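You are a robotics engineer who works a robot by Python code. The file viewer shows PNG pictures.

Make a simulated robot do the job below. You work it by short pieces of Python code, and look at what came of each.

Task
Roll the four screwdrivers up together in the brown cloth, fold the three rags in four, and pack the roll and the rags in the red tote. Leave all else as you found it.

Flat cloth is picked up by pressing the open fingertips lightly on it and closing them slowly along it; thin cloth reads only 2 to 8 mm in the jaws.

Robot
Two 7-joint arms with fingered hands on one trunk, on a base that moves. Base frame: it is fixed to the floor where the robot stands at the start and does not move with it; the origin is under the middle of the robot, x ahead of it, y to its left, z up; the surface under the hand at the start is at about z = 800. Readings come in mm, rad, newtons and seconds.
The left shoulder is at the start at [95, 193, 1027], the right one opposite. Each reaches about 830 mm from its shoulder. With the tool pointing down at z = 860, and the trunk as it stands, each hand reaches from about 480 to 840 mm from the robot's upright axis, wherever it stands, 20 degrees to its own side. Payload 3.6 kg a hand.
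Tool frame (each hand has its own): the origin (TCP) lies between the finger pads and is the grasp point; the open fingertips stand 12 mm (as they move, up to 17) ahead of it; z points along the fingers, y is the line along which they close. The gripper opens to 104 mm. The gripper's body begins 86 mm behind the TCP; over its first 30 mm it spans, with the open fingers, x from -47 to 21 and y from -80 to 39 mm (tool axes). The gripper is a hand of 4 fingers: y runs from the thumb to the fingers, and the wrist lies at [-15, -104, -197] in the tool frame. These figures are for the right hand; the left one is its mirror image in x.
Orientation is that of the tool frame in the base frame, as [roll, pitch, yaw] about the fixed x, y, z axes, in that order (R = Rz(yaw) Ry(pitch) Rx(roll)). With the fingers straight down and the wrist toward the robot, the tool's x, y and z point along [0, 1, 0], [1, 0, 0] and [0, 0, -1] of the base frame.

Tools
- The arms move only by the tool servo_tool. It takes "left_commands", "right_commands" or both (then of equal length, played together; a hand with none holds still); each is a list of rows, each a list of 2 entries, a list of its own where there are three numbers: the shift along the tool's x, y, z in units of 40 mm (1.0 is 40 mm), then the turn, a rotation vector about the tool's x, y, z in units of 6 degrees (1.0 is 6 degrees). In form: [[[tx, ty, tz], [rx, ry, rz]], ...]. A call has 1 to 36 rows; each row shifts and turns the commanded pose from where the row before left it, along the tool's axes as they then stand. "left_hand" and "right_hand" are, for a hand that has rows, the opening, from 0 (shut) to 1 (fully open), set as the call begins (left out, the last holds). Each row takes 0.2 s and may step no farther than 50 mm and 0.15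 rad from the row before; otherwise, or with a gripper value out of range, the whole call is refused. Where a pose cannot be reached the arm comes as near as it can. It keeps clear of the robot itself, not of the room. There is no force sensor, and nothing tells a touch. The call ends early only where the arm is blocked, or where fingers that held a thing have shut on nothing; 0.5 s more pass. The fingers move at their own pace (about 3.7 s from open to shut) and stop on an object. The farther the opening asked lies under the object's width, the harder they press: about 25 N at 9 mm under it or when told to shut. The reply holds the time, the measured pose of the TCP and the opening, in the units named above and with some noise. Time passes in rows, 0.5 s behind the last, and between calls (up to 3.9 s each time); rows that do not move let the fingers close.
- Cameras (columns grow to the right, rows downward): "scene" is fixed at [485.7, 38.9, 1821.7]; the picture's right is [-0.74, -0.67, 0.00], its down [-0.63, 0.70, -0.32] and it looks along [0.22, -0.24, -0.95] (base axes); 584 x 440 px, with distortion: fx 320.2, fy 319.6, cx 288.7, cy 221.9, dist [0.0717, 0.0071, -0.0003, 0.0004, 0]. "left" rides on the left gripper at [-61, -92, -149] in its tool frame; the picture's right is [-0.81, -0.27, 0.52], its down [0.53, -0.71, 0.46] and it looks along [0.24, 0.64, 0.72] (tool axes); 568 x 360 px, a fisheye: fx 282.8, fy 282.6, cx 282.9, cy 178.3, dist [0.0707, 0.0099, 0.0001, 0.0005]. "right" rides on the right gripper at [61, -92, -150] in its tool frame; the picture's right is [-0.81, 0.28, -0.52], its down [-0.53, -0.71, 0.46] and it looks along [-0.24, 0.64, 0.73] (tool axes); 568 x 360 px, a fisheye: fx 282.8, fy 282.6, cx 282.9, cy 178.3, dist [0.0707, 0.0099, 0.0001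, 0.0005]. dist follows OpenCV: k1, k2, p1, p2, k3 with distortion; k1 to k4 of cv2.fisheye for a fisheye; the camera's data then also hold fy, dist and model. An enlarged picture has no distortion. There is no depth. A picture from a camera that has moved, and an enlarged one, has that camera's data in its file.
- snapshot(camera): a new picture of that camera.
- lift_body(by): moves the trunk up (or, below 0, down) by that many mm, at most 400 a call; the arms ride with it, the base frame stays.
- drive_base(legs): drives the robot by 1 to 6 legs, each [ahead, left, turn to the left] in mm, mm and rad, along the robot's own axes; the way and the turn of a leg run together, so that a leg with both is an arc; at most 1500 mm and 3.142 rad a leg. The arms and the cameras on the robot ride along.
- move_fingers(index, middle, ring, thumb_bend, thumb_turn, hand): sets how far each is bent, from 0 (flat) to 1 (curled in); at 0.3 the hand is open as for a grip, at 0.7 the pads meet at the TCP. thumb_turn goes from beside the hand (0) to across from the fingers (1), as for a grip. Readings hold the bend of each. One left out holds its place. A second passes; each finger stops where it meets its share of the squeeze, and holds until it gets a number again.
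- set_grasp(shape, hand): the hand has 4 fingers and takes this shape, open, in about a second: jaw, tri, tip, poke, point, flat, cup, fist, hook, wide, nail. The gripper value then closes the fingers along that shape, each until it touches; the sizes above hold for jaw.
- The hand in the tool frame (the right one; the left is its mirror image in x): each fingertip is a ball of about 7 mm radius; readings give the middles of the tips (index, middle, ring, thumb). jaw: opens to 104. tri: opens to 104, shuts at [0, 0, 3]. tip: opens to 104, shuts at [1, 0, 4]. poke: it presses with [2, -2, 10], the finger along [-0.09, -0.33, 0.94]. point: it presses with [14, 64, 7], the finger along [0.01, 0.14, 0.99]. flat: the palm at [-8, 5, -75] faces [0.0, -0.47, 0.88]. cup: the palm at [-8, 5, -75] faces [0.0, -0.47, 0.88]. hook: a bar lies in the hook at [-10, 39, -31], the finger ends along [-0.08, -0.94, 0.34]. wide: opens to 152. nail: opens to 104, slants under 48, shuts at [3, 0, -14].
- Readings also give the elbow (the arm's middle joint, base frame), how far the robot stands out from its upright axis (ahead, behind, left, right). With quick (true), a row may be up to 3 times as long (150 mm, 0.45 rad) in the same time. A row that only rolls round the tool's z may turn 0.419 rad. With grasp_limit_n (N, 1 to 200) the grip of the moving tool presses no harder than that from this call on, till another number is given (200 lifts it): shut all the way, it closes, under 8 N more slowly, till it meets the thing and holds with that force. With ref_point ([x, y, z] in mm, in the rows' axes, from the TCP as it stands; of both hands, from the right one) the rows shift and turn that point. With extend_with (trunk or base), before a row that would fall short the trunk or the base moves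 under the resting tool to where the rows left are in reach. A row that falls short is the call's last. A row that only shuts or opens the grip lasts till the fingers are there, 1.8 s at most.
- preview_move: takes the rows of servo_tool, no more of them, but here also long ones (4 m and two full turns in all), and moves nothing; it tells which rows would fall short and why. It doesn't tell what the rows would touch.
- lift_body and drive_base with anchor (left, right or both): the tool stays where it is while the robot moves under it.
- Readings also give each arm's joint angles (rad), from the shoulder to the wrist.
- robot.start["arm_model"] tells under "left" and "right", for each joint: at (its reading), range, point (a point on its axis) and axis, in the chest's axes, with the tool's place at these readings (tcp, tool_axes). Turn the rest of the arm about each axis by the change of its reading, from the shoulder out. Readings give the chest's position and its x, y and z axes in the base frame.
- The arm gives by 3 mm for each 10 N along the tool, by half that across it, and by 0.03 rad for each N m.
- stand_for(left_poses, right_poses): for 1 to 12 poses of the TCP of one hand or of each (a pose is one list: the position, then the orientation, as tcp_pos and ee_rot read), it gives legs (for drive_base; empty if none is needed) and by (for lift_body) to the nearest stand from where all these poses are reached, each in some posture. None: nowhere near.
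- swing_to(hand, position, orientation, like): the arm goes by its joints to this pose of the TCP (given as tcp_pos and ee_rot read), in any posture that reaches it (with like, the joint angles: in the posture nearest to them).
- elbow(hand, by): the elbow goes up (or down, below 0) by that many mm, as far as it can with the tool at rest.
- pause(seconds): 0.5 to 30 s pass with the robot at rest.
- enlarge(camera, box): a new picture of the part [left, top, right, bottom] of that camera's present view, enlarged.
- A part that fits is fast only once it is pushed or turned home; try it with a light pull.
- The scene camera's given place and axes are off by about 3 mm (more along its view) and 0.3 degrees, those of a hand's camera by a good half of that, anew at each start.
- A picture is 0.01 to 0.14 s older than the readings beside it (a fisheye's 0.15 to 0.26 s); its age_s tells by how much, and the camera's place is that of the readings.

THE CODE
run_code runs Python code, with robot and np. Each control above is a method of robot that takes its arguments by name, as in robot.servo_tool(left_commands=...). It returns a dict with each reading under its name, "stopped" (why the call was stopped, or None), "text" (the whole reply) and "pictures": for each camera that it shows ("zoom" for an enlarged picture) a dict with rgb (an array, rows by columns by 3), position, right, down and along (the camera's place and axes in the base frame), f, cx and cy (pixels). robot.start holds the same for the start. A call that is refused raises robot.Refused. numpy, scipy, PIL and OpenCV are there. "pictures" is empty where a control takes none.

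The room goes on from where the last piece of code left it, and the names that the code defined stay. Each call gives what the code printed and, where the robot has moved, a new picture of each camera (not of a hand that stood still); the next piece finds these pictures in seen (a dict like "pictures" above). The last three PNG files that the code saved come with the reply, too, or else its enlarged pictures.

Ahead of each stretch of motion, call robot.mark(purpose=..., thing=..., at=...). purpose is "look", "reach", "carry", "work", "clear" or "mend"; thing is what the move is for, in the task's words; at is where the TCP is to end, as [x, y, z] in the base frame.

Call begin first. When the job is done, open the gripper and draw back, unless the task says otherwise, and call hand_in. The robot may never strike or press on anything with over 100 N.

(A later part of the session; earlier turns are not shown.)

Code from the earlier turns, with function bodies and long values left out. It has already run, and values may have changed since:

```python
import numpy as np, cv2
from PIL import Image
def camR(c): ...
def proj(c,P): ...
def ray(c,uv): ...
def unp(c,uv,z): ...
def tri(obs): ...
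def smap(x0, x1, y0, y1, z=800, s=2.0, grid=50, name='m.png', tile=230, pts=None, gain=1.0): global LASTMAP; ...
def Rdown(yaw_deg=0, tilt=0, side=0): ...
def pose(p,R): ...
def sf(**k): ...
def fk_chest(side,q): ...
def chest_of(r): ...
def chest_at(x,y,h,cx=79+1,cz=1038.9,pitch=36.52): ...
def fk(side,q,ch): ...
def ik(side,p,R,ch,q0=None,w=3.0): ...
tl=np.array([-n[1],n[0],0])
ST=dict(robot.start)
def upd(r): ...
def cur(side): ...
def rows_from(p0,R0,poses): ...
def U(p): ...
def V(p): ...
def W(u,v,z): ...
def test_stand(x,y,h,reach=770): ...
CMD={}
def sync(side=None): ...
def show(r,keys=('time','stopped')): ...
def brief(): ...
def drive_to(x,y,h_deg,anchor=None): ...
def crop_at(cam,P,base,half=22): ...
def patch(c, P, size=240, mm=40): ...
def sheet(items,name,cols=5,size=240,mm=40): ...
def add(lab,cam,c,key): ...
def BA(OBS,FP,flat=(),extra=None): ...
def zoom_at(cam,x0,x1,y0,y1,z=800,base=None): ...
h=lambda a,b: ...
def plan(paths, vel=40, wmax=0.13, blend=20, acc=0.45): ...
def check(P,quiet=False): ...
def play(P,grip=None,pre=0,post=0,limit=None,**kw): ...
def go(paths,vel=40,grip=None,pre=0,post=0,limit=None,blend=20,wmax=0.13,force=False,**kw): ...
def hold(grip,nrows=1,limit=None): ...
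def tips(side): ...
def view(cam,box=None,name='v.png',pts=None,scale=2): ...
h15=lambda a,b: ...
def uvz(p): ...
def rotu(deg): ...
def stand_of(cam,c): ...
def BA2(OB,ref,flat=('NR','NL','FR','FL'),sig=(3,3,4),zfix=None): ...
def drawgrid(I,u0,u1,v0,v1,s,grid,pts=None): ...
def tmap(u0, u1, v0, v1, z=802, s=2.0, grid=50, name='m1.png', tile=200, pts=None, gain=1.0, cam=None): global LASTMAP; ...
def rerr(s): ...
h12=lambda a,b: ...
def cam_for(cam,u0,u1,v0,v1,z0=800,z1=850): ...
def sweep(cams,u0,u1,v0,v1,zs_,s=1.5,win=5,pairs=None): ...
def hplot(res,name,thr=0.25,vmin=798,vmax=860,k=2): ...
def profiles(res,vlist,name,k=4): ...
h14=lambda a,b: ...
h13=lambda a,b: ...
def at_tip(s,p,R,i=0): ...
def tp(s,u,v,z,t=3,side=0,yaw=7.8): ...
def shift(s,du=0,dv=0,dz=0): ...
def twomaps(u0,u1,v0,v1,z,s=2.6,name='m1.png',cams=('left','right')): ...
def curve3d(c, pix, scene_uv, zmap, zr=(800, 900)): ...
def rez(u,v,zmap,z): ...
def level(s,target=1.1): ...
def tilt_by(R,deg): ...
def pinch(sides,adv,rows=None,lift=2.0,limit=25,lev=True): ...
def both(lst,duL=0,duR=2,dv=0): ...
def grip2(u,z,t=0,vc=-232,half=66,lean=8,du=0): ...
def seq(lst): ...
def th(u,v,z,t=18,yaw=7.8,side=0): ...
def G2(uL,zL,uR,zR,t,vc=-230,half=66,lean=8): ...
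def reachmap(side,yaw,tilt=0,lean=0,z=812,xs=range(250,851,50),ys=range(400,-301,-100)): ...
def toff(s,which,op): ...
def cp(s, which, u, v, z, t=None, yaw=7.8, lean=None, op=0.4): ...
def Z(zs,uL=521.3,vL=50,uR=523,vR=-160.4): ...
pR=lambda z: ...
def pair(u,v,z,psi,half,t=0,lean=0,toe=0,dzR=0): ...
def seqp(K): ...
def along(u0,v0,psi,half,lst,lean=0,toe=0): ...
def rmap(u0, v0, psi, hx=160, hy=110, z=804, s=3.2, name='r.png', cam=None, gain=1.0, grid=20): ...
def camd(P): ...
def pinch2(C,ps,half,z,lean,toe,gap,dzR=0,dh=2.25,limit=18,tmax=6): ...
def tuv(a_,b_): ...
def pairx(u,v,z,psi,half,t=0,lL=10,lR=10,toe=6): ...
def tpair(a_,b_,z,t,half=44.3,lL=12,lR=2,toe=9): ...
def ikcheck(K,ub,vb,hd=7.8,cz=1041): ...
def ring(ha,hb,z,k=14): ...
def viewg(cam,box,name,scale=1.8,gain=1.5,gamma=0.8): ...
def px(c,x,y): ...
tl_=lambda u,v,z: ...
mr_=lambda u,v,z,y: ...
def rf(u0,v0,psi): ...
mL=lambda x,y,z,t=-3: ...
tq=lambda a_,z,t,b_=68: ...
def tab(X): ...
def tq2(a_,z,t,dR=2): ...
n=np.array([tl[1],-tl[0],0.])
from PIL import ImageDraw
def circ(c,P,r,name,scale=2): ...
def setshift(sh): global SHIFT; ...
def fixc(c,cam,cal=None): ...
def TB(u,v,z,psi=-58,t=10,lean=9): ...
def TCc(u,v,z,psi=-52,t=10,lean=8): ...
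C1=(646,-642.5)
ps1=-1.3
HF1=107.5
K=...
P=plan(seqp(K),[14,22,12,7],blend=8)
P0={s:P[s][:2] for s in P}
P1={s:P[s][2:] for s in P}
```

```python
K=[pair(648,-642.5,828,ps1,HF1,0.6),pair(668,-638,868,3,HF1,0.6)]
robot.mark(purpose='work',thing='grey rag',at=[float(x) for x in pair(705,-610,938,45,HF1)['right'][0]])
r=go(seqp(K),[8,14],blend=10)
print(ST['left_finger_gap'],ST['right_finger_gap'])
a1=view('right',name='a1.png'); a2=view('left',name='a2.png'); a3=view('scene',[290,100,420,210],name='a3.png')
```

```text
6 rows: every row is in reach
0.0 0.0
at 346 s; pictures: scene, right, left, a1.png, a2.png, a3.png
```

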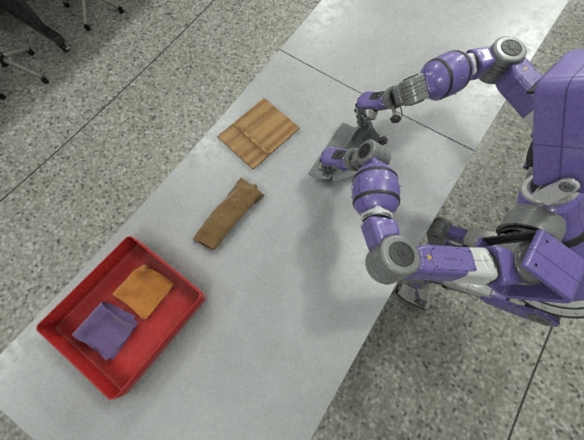

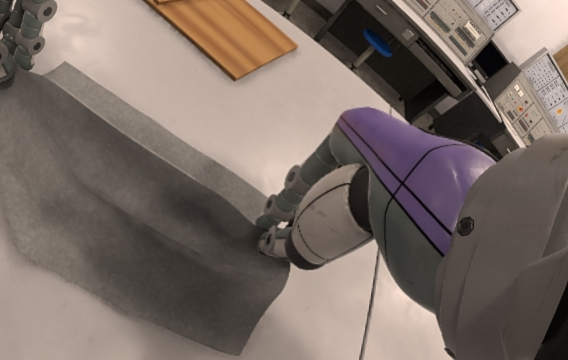

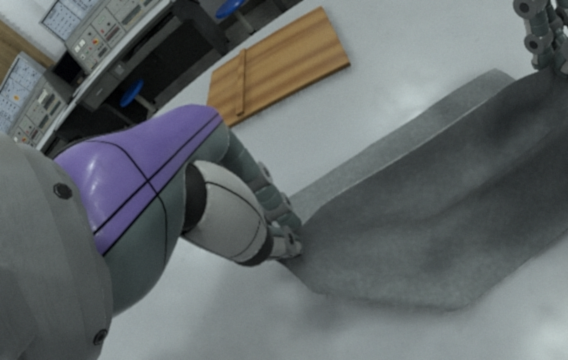

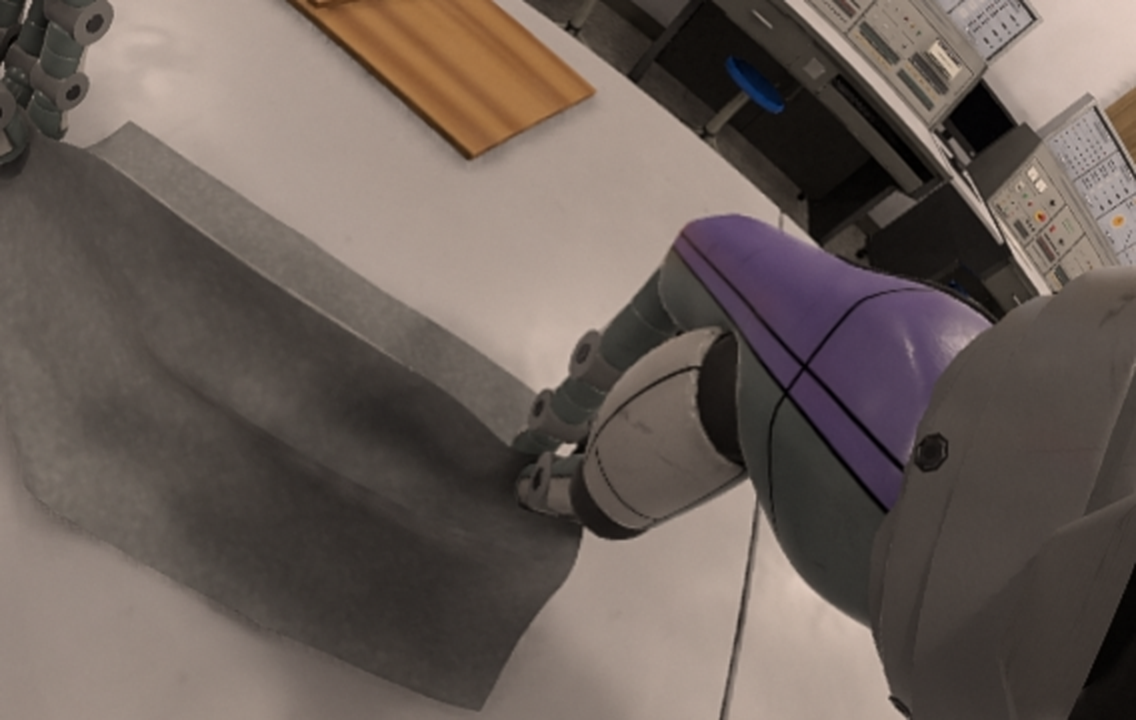

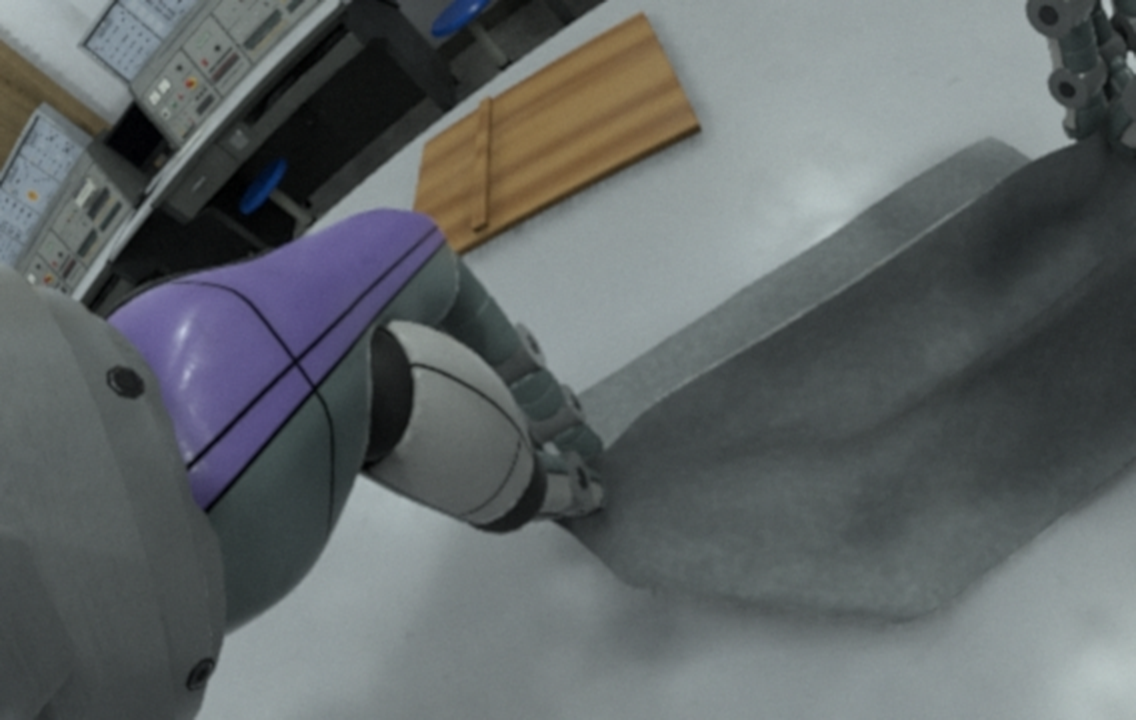

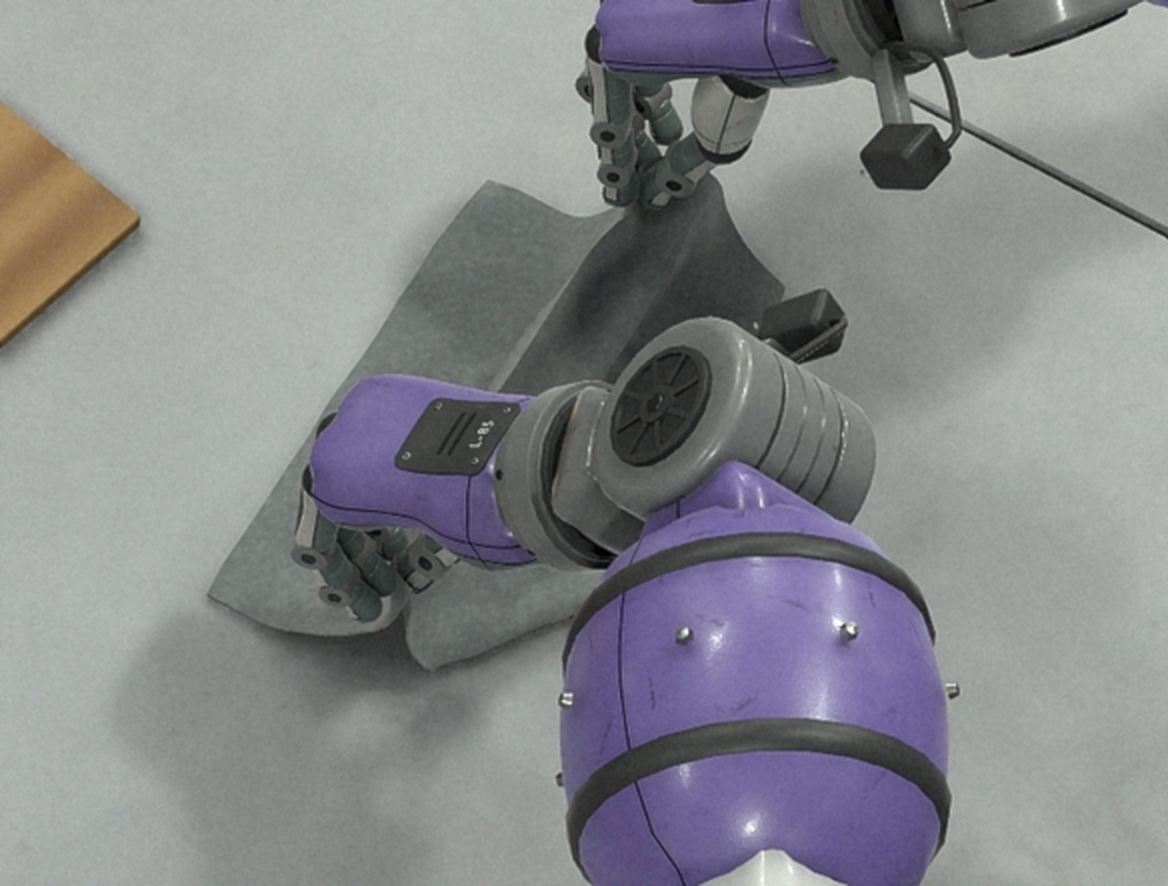

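```python
a1=viewg('right',[235,190,315,270],'a1.png',scale=1.4,gain=1.9,gamma=0.75)
a2=viewg('left',[255,190,335,270],'a2.png',scale=1.4,gain=2.3,gamma=0.8)
a3=viewg('right',[0,20,90,110],'a3.png',scale=1.4,gain=1.7,gamma=0.75)
```

```text
at 346 s; pictures: a1.png, a2.png, a3.png
```

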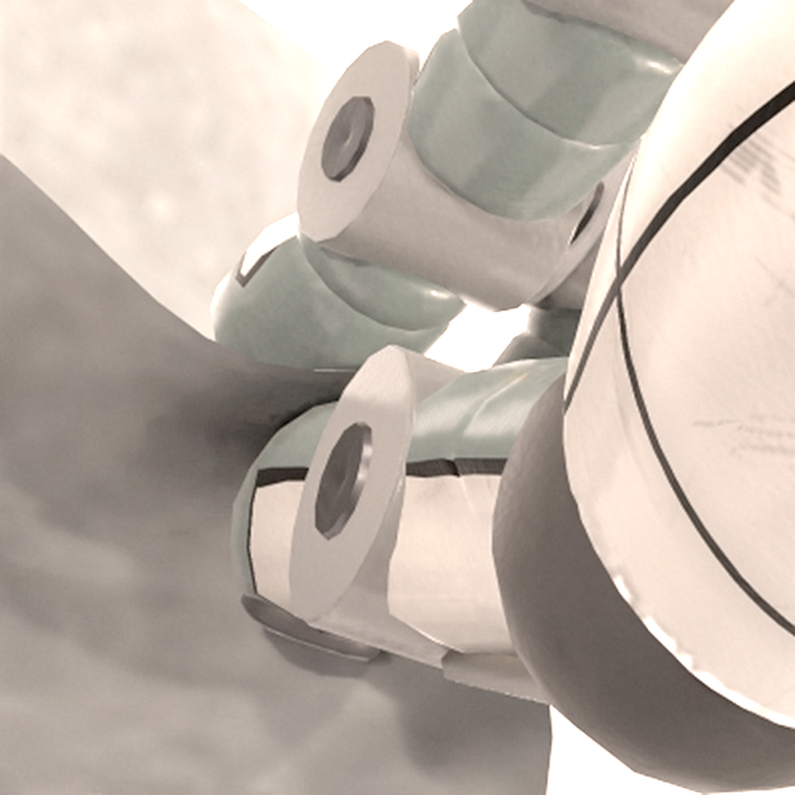

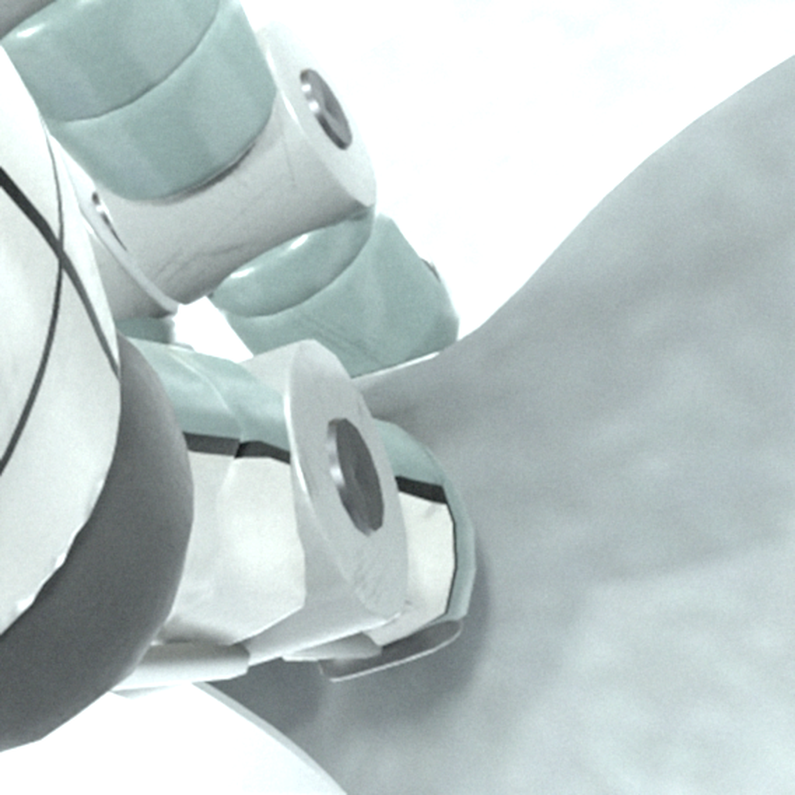

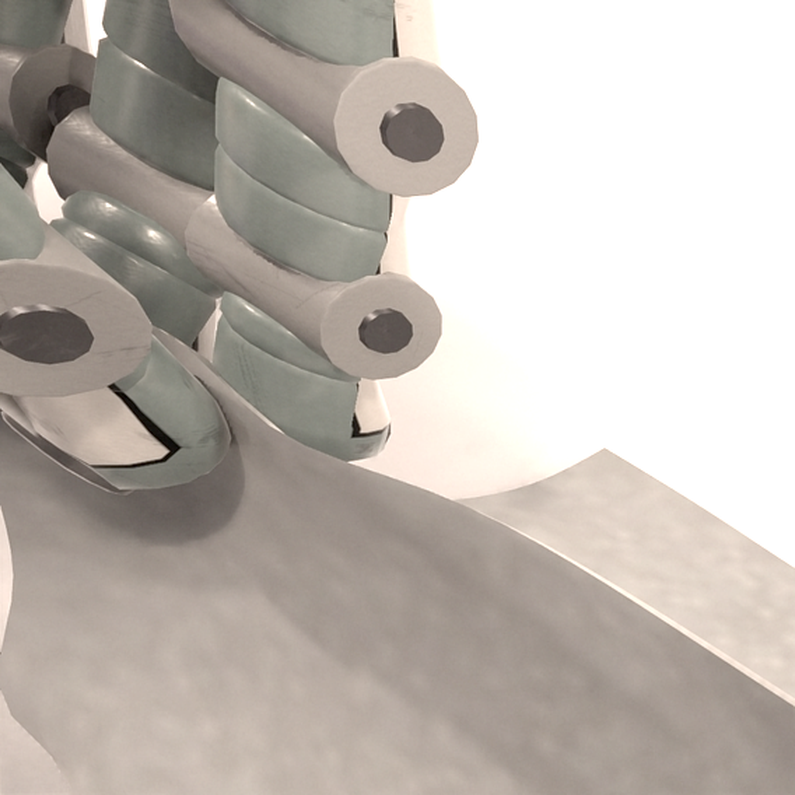

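```python
U0,V0=708,-612
K=[pair(692,-632,922,12,HF1,0.6),pair(U0,V0,948,45,HF1,0.6)]
r=go(seqp(K),[18,22],blend=24,wmax=0.09)
print(ST['left_finger_gap'],ST['right_finger_gap']); brief()
a1=view('right',name='a1.png'); a2=view('left',name='a2.png'); a3=view('scene',[290,90,410,200],name='a3.png')
```

```text
11 rows: every row is in reach
0.0 0.0
left p [ 699.3 -445.8  948.8] uv 632.3 -536.6 err [ 0.4 -0.5  0.8] rot 0.19 gap 0.0 q [2.67, 0.466, -1.82, 1.679, 1.358, -1.728, 1.897] el [445.0, -293.0, 1153.0]
right p [ 869.7 -575.6  948. ] uv 783.5 -688.3 err [-0.4 -0.4  0. ] rot 0.32 gap 0.0 q [2.316, 0.124, -1.237, 0.546, 1.566, -1.225, -0.377] el [564.0, -793.0, 1073.0]
t 348.9 base [133.8, -648.0, 0.147] chest [211.9, -638.0, 1040.9]
at 350 s; pictures: scene, right, left, a1.png, a2.png, a3.png
```

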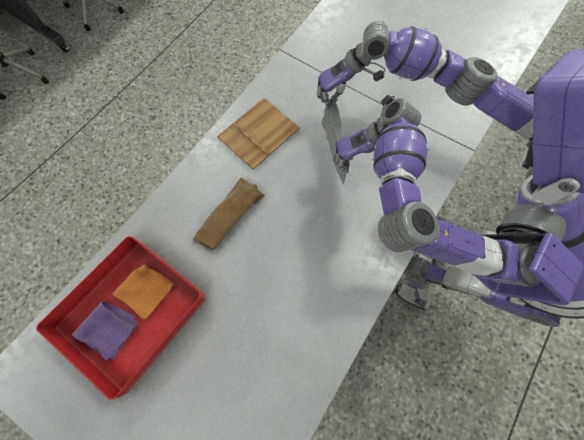

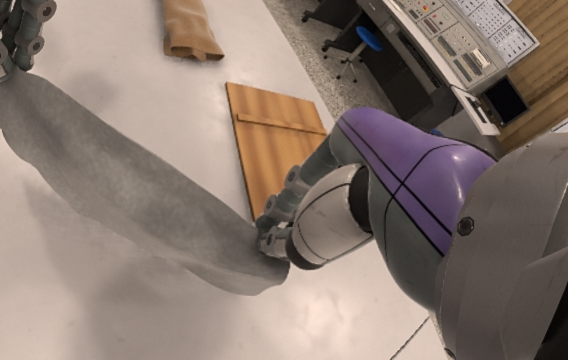

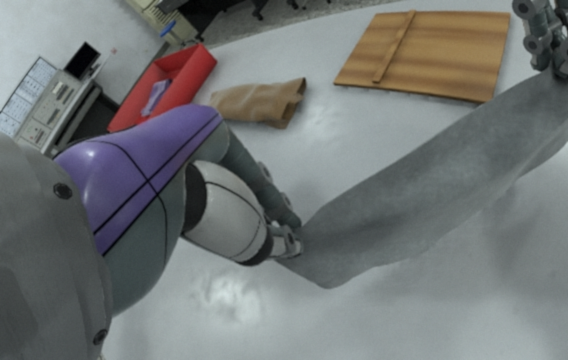

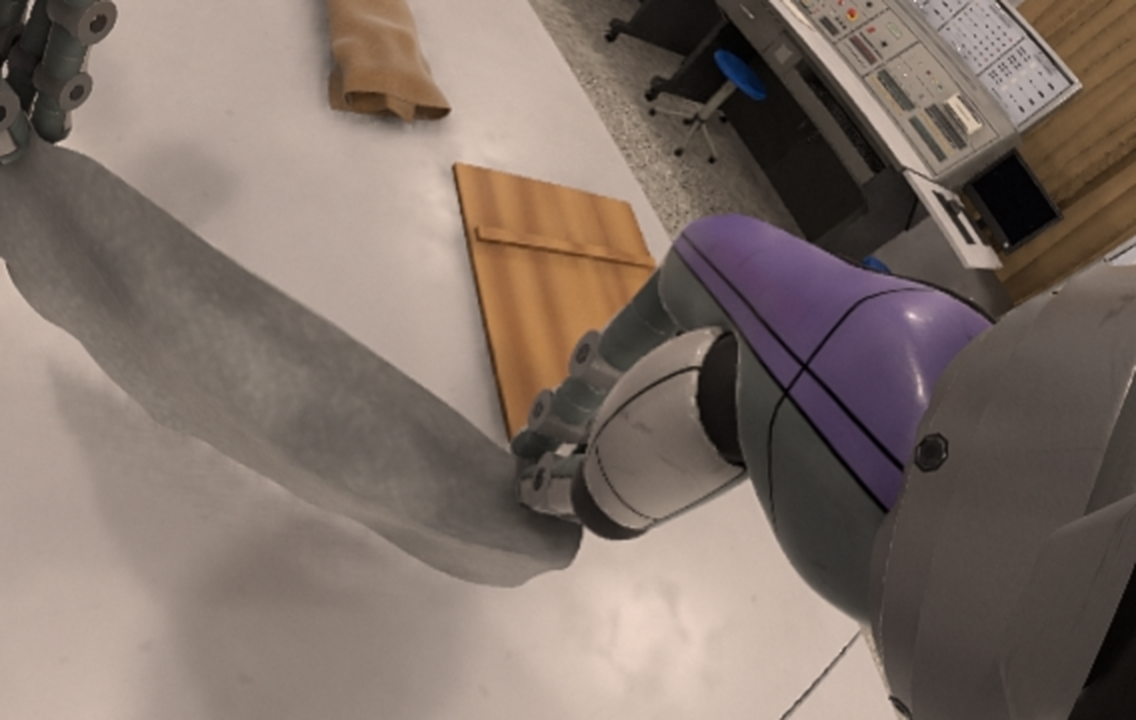

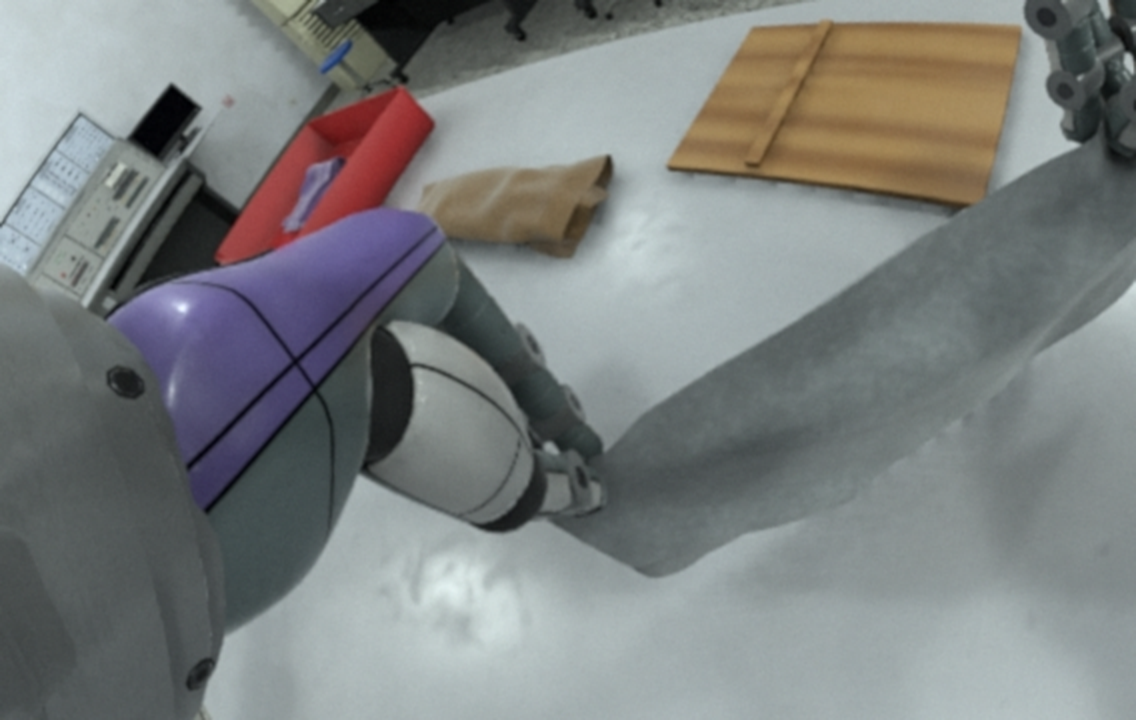

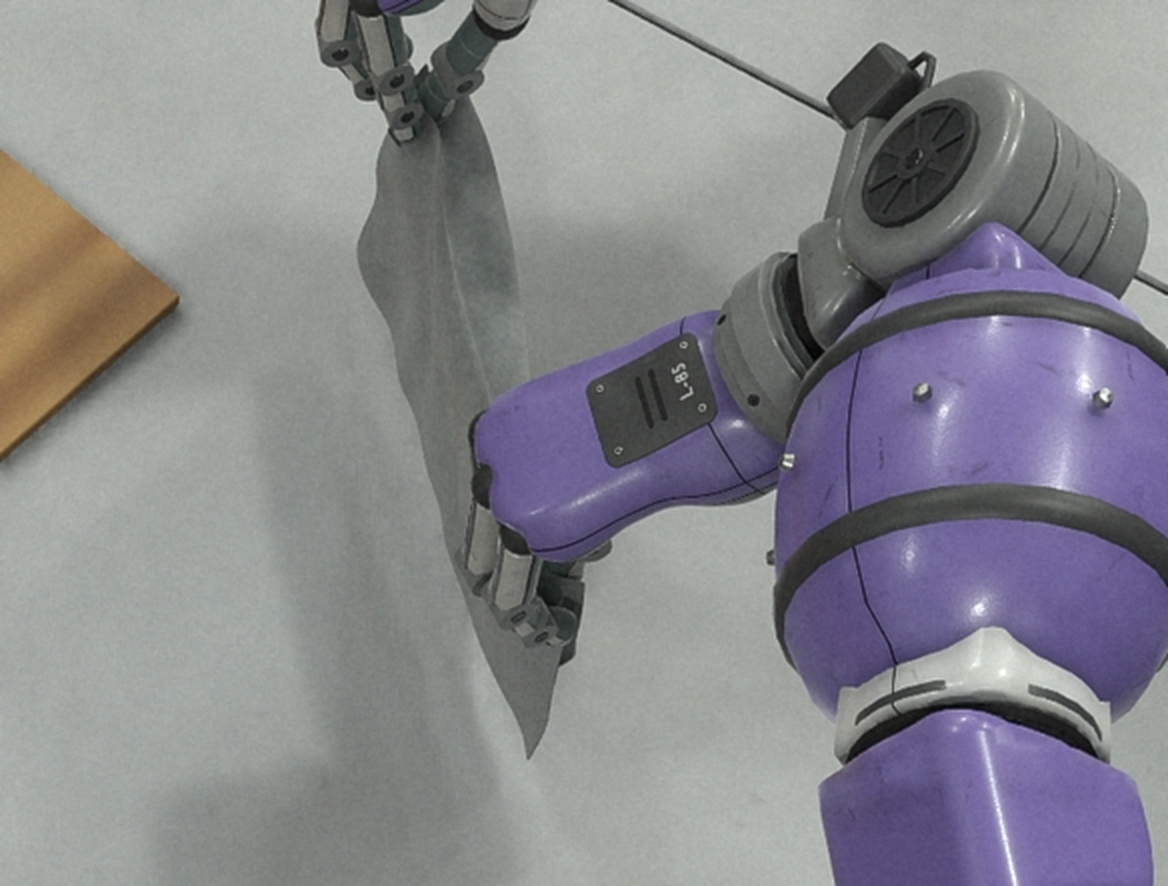

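```python
def vmap(cam,u0,v0,psi,off=0,hx=160,z0=790,z1=970,s=3.2,name=None,gain=1.5):
    a_=np.radians(psi); ey=np.cos(a_)*n+np.sin(a_)*tl; ex=-np.sin(a_)*n+np.cos(a_)*tl
    zs=np.arange(z1,z0,-1/s); xs=np.arange(hx,-hx,-1/s); Xx,Zz=np.meshgrid(xs,zs)
    Pw=W(u0,v0,0)+off*ey+Xx[...,None]*ex+Zz[...,None]*np.array([0,0,1.])
    uv=proj(cam,Pw).astype(np.float32); out=cv2.remap(cam['rgb'],uv[...,0],uv[...,1],cv2.INTER_CUBIC)
    out=np.clip(out.astype(float)*gain,0,255).astype(np.uint8); I=Image.fromarray(out); D=ImageDraw.Draw(I,'RGBA')
    for x in range(-hx,hx+1,20):
        D.line([((hx-x)*s,0),((hx-x)*s,I.height)],fill=(0,255,255,60)); D.text(((hx-x)*s+2,2),str(x),fill=(255,255,0))
    for z in range(800,z1,20):
        D.line([(0,(z1-z)*s),(I.width,(z1-z)*s)],fill=(0,255,255,60)); D.text((2,(z1-z)*s+2),str(z),fill=(255,255,0))
    if name: I.save(name)
    return I
cL=viewg('left',[260,120,480,320],'a2.png',scale=1.8,gain=1.9,gamma=0.9)
I1=vmap(a2,U0,V0,45,0,gain=1.7); I2=vmap(a1,U0,V0,45,0,gain=1.4)
I=Image.new('RGB',(I1.width,I1.height*2)); I.paste(I1,(0,0)); I.paste(I2,(0,I1.height)); I.save('m1.png')
cS=viewg('scene',[325,140,365,190],'a3.png',scale=2,gain=1.5,gamma=0.8)
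```

```text
at 350 s; pictures: a2.png, m1.png, a3.png
```

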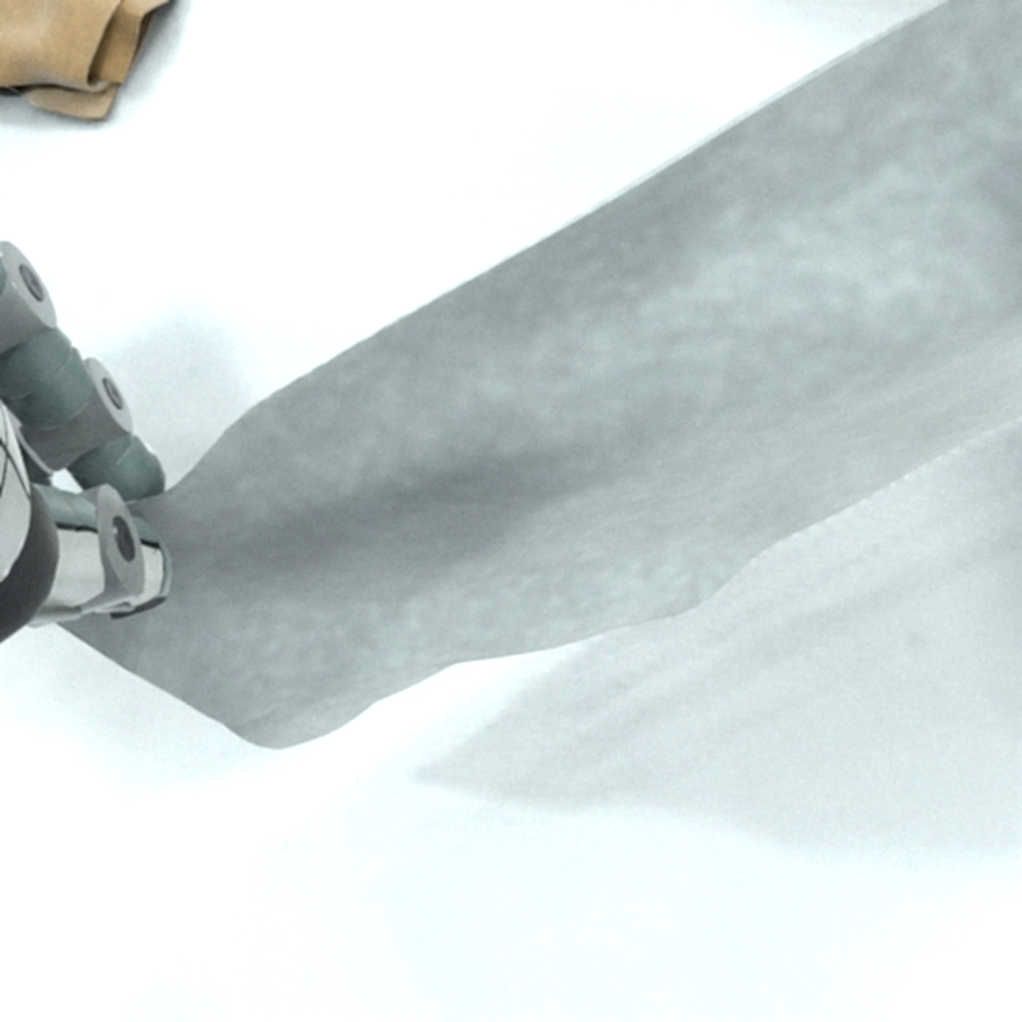

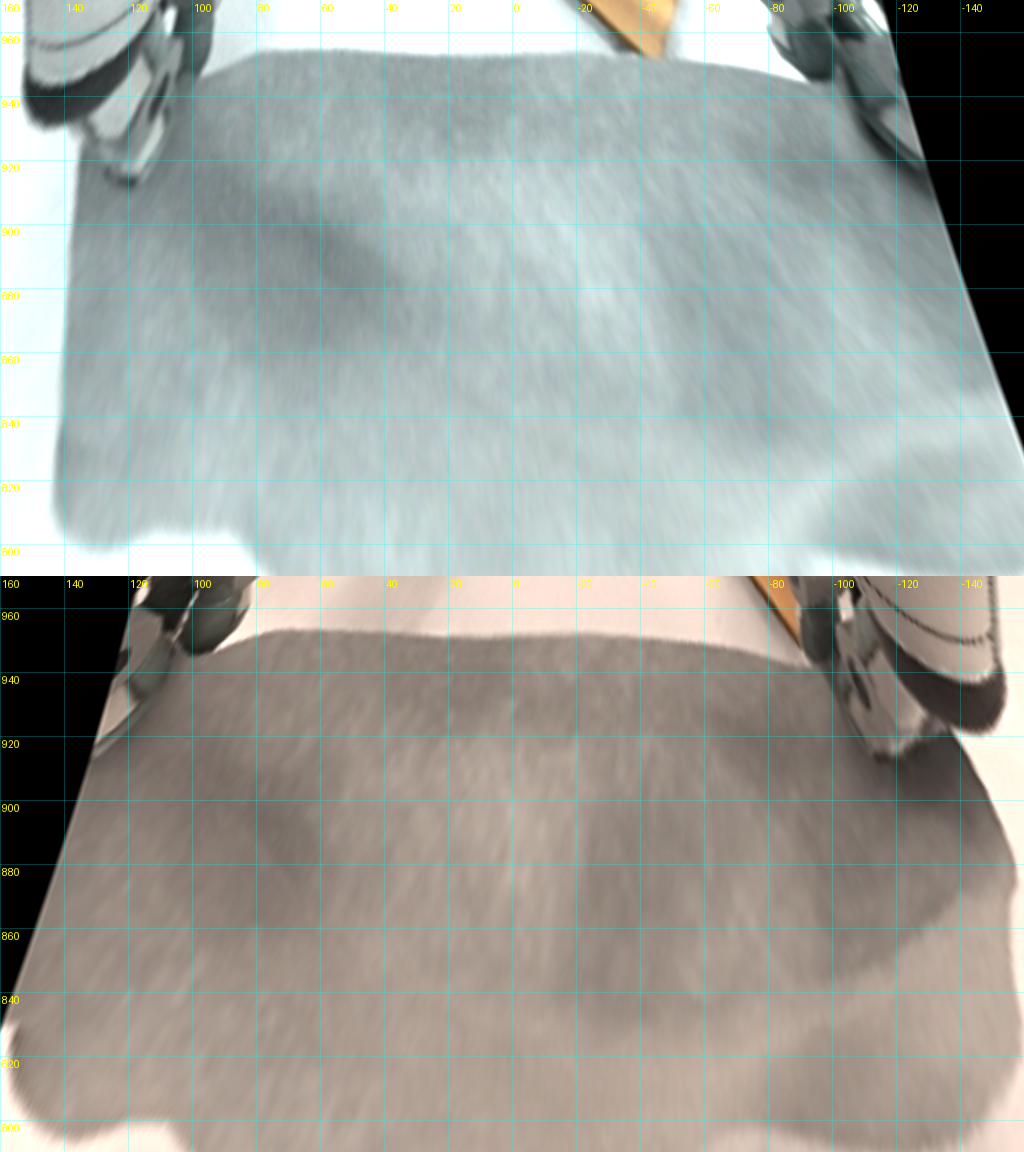

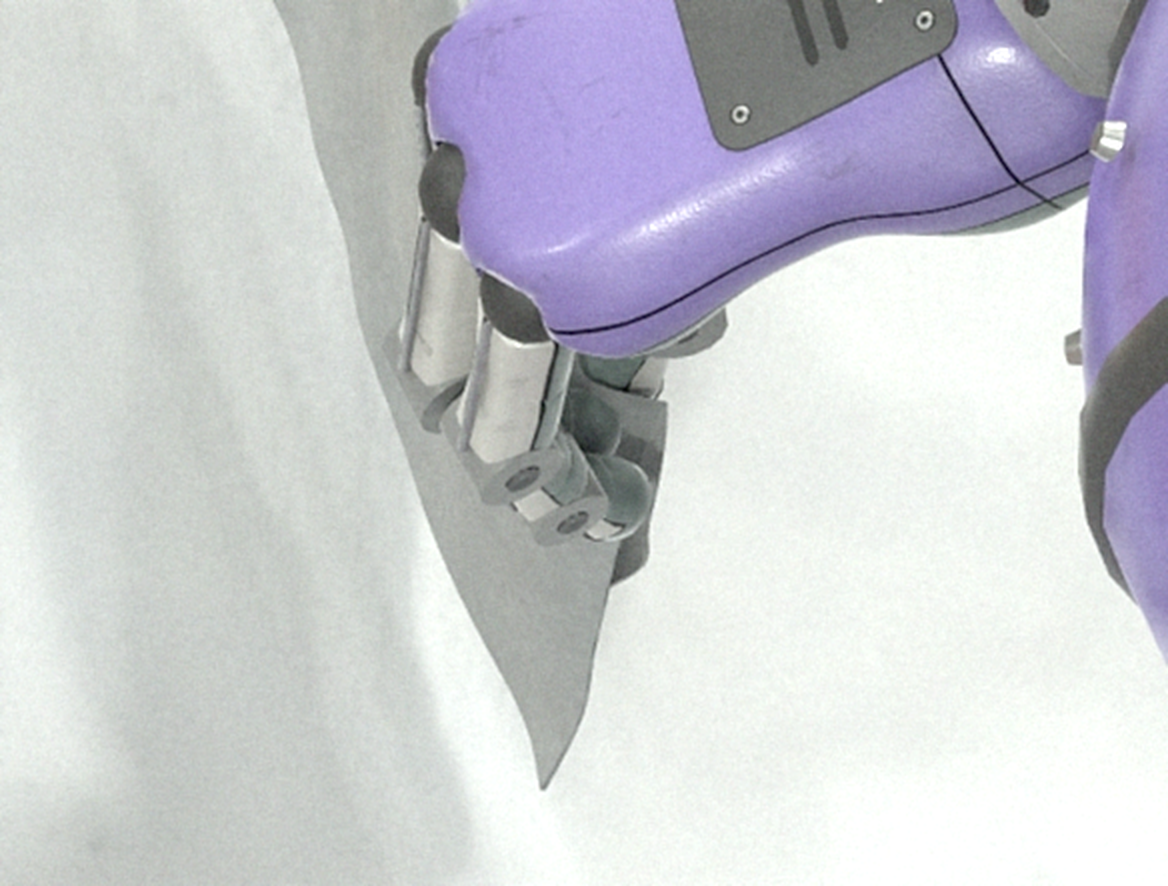

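```python
cR=viewg('right',[0,60,120,240],'a1.png',scale=1.8,gain=1.5,gamma=0.85)
fr=lambda P:(lambda d:np.array([d@[-np.sin(np.pi/4),np.cos(np.pi/4)],d@[np.cos(np.pi/4),np.sin(np.pi/4)],P[2]]).round(1))(uvz(P)[:2]-np.array([U0,V0]))
P,res=tri([(cL,px(cL,268,746)),(cS,px(cS,645,568))]); print('turn',fr(P),res)
for z in (820,830,840): print('far corner if z',z,fr(unp(cS,px(cS,543,790),z)))
for z in (945,950,955): print('crease end if z',z,fr(unp(cS,px(cS,666,404),z)))
print('camL',fr(cL['position']),'camR',fr(cR['position']),'scene',fr(cS['position']))
```

```text
turn [118.6 -23.3 880. ] [0.3, 0.3]
far corner if z 820 [132.7  -9.6 820. ]
far corner if z 830 [137.   -6.9 830. ]
far corner if z 840 [141.4  -4.2 840. ]
crease end if z 945 [119.4 -15.1 945. ]
crease end if z 950 [122.  -13.5 950. ]
crease end if z 955 [124.5 -12.  955. ]
camL [  47.   -93.8 1097.3] camR [ -45.8  -94.8 1100.1] scene [ 576.2  260.  1826.8]
at 350 s; pictures: a1.png
```

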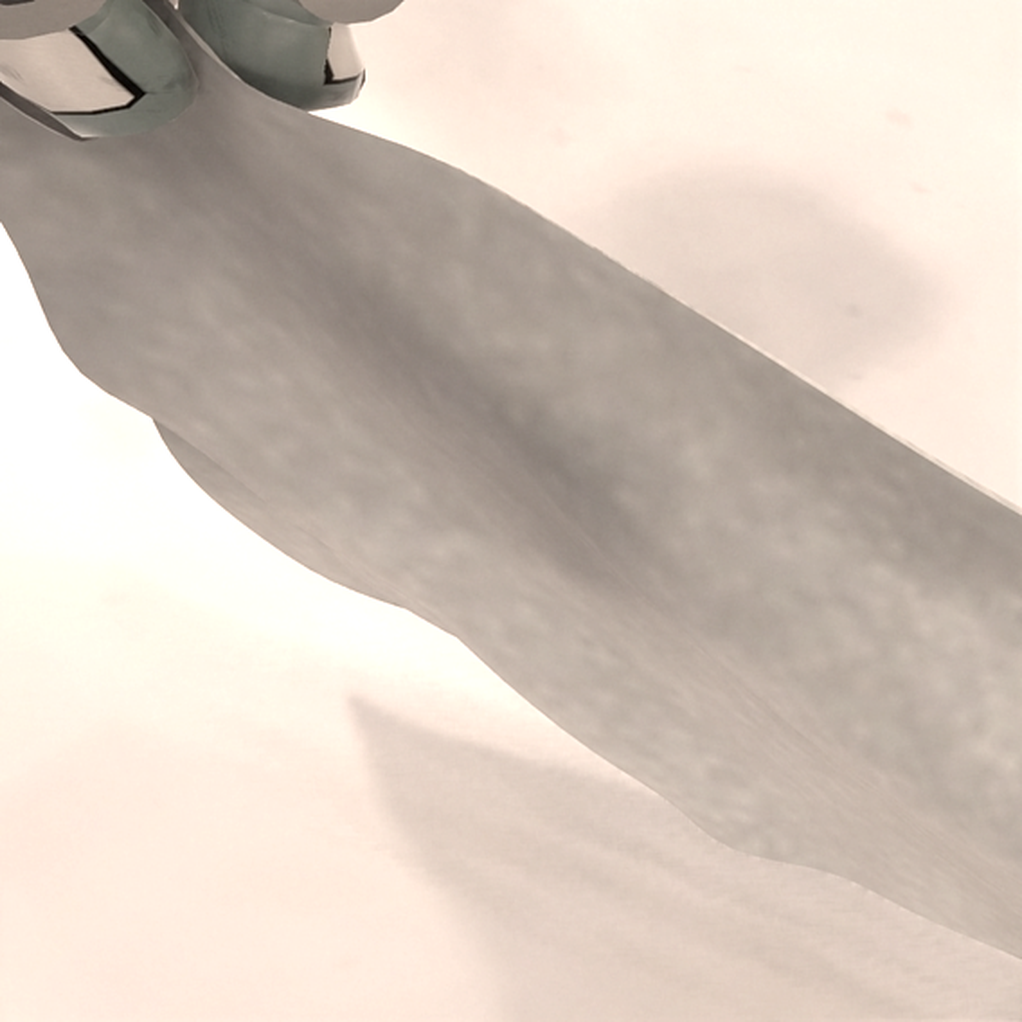

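```python
def FW(x,y,z):
    q=np.array([U0,V0])+x*np.array([-np.sin(np.pi/4),np.cos(np.pi/4)])+y*np.array([np.cos(np.pi/4),np.sin(np.pi/4)]); return W(q[0],q[1],z)
cand={'farC':FW(135,-8,825),'turn':FW(118.6,-23.3,880),'nearC':FW(125,-18,825),'foldB':FW(55,-18,825),'tip':FW(55,-5,885),'mid':FW(87,-25,852)}
for nm,c in (('R',cR),('L',cL),('S',cS)):
    print(nm,{k:((proj(c,p)+0.5)*c['sc']).round().tolist() for k,p in cand.items()})
P,res=tri([(cL,px(cL,695,608)),(cR,px(cR,728,846))]); print('bump',fr(P),res)
P,res=tri([(cL,px(cL,275,748)),(cR,px(cR,75,365))]); print('turn',fr(P),res)
P,res=tri([(cL,px(cL,455,662)),(cR,px(cR,458,636))]); print('kink',fr(P),res)
cL2=viewg('left',[300,220,440,310],'a2.png',scale=2,gain=1.6,gamma=1.0)
cR2=viewg('right',[0,110,100,215],'a1.png',scale=2,gain=1.4,gamma=1.0)
cS2=viewg('scene',[305,100,355,190],'a3.png',scale=2.4,gain=1.4,gamma=1.0)
```

```text
R {'farC': [240.0, 524.0], 'turn': [103.0, 438.0], 'nearC': [241.0, 589.0], 'foldB': [642.0, 786.0], 'tip': [660.0, 582.0], 'mid': [387.0, 657.0]}
L {'farC': [278.0, 752.0], 'turn': [269.0, 745.0], 'nearC': [328.0, 774.0], 'foldB': [593.0, 644.0], 'tip': [498.0, 511.0], 'mid': [450.0, 712.0]}
S {'farC': [542.0, 792.0], 'turn': [647.0, 569.0], 'nearC': [580.0, 737.0], 'foldB': [495.0, 424.0], 'tip': [474.0, 276.0], 'mid': [590.0, 493.0]}
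bump [ 32.5 -23.8 836.3] [0.1, 0.1]
turn [109.5 -28.6 904.6] [3.6, 3.6]
kink [ 80.1 -18.5 857.8] [0.2, 0.2]
at 350 s; pictures: a2.png, a1.png, a3.png
```

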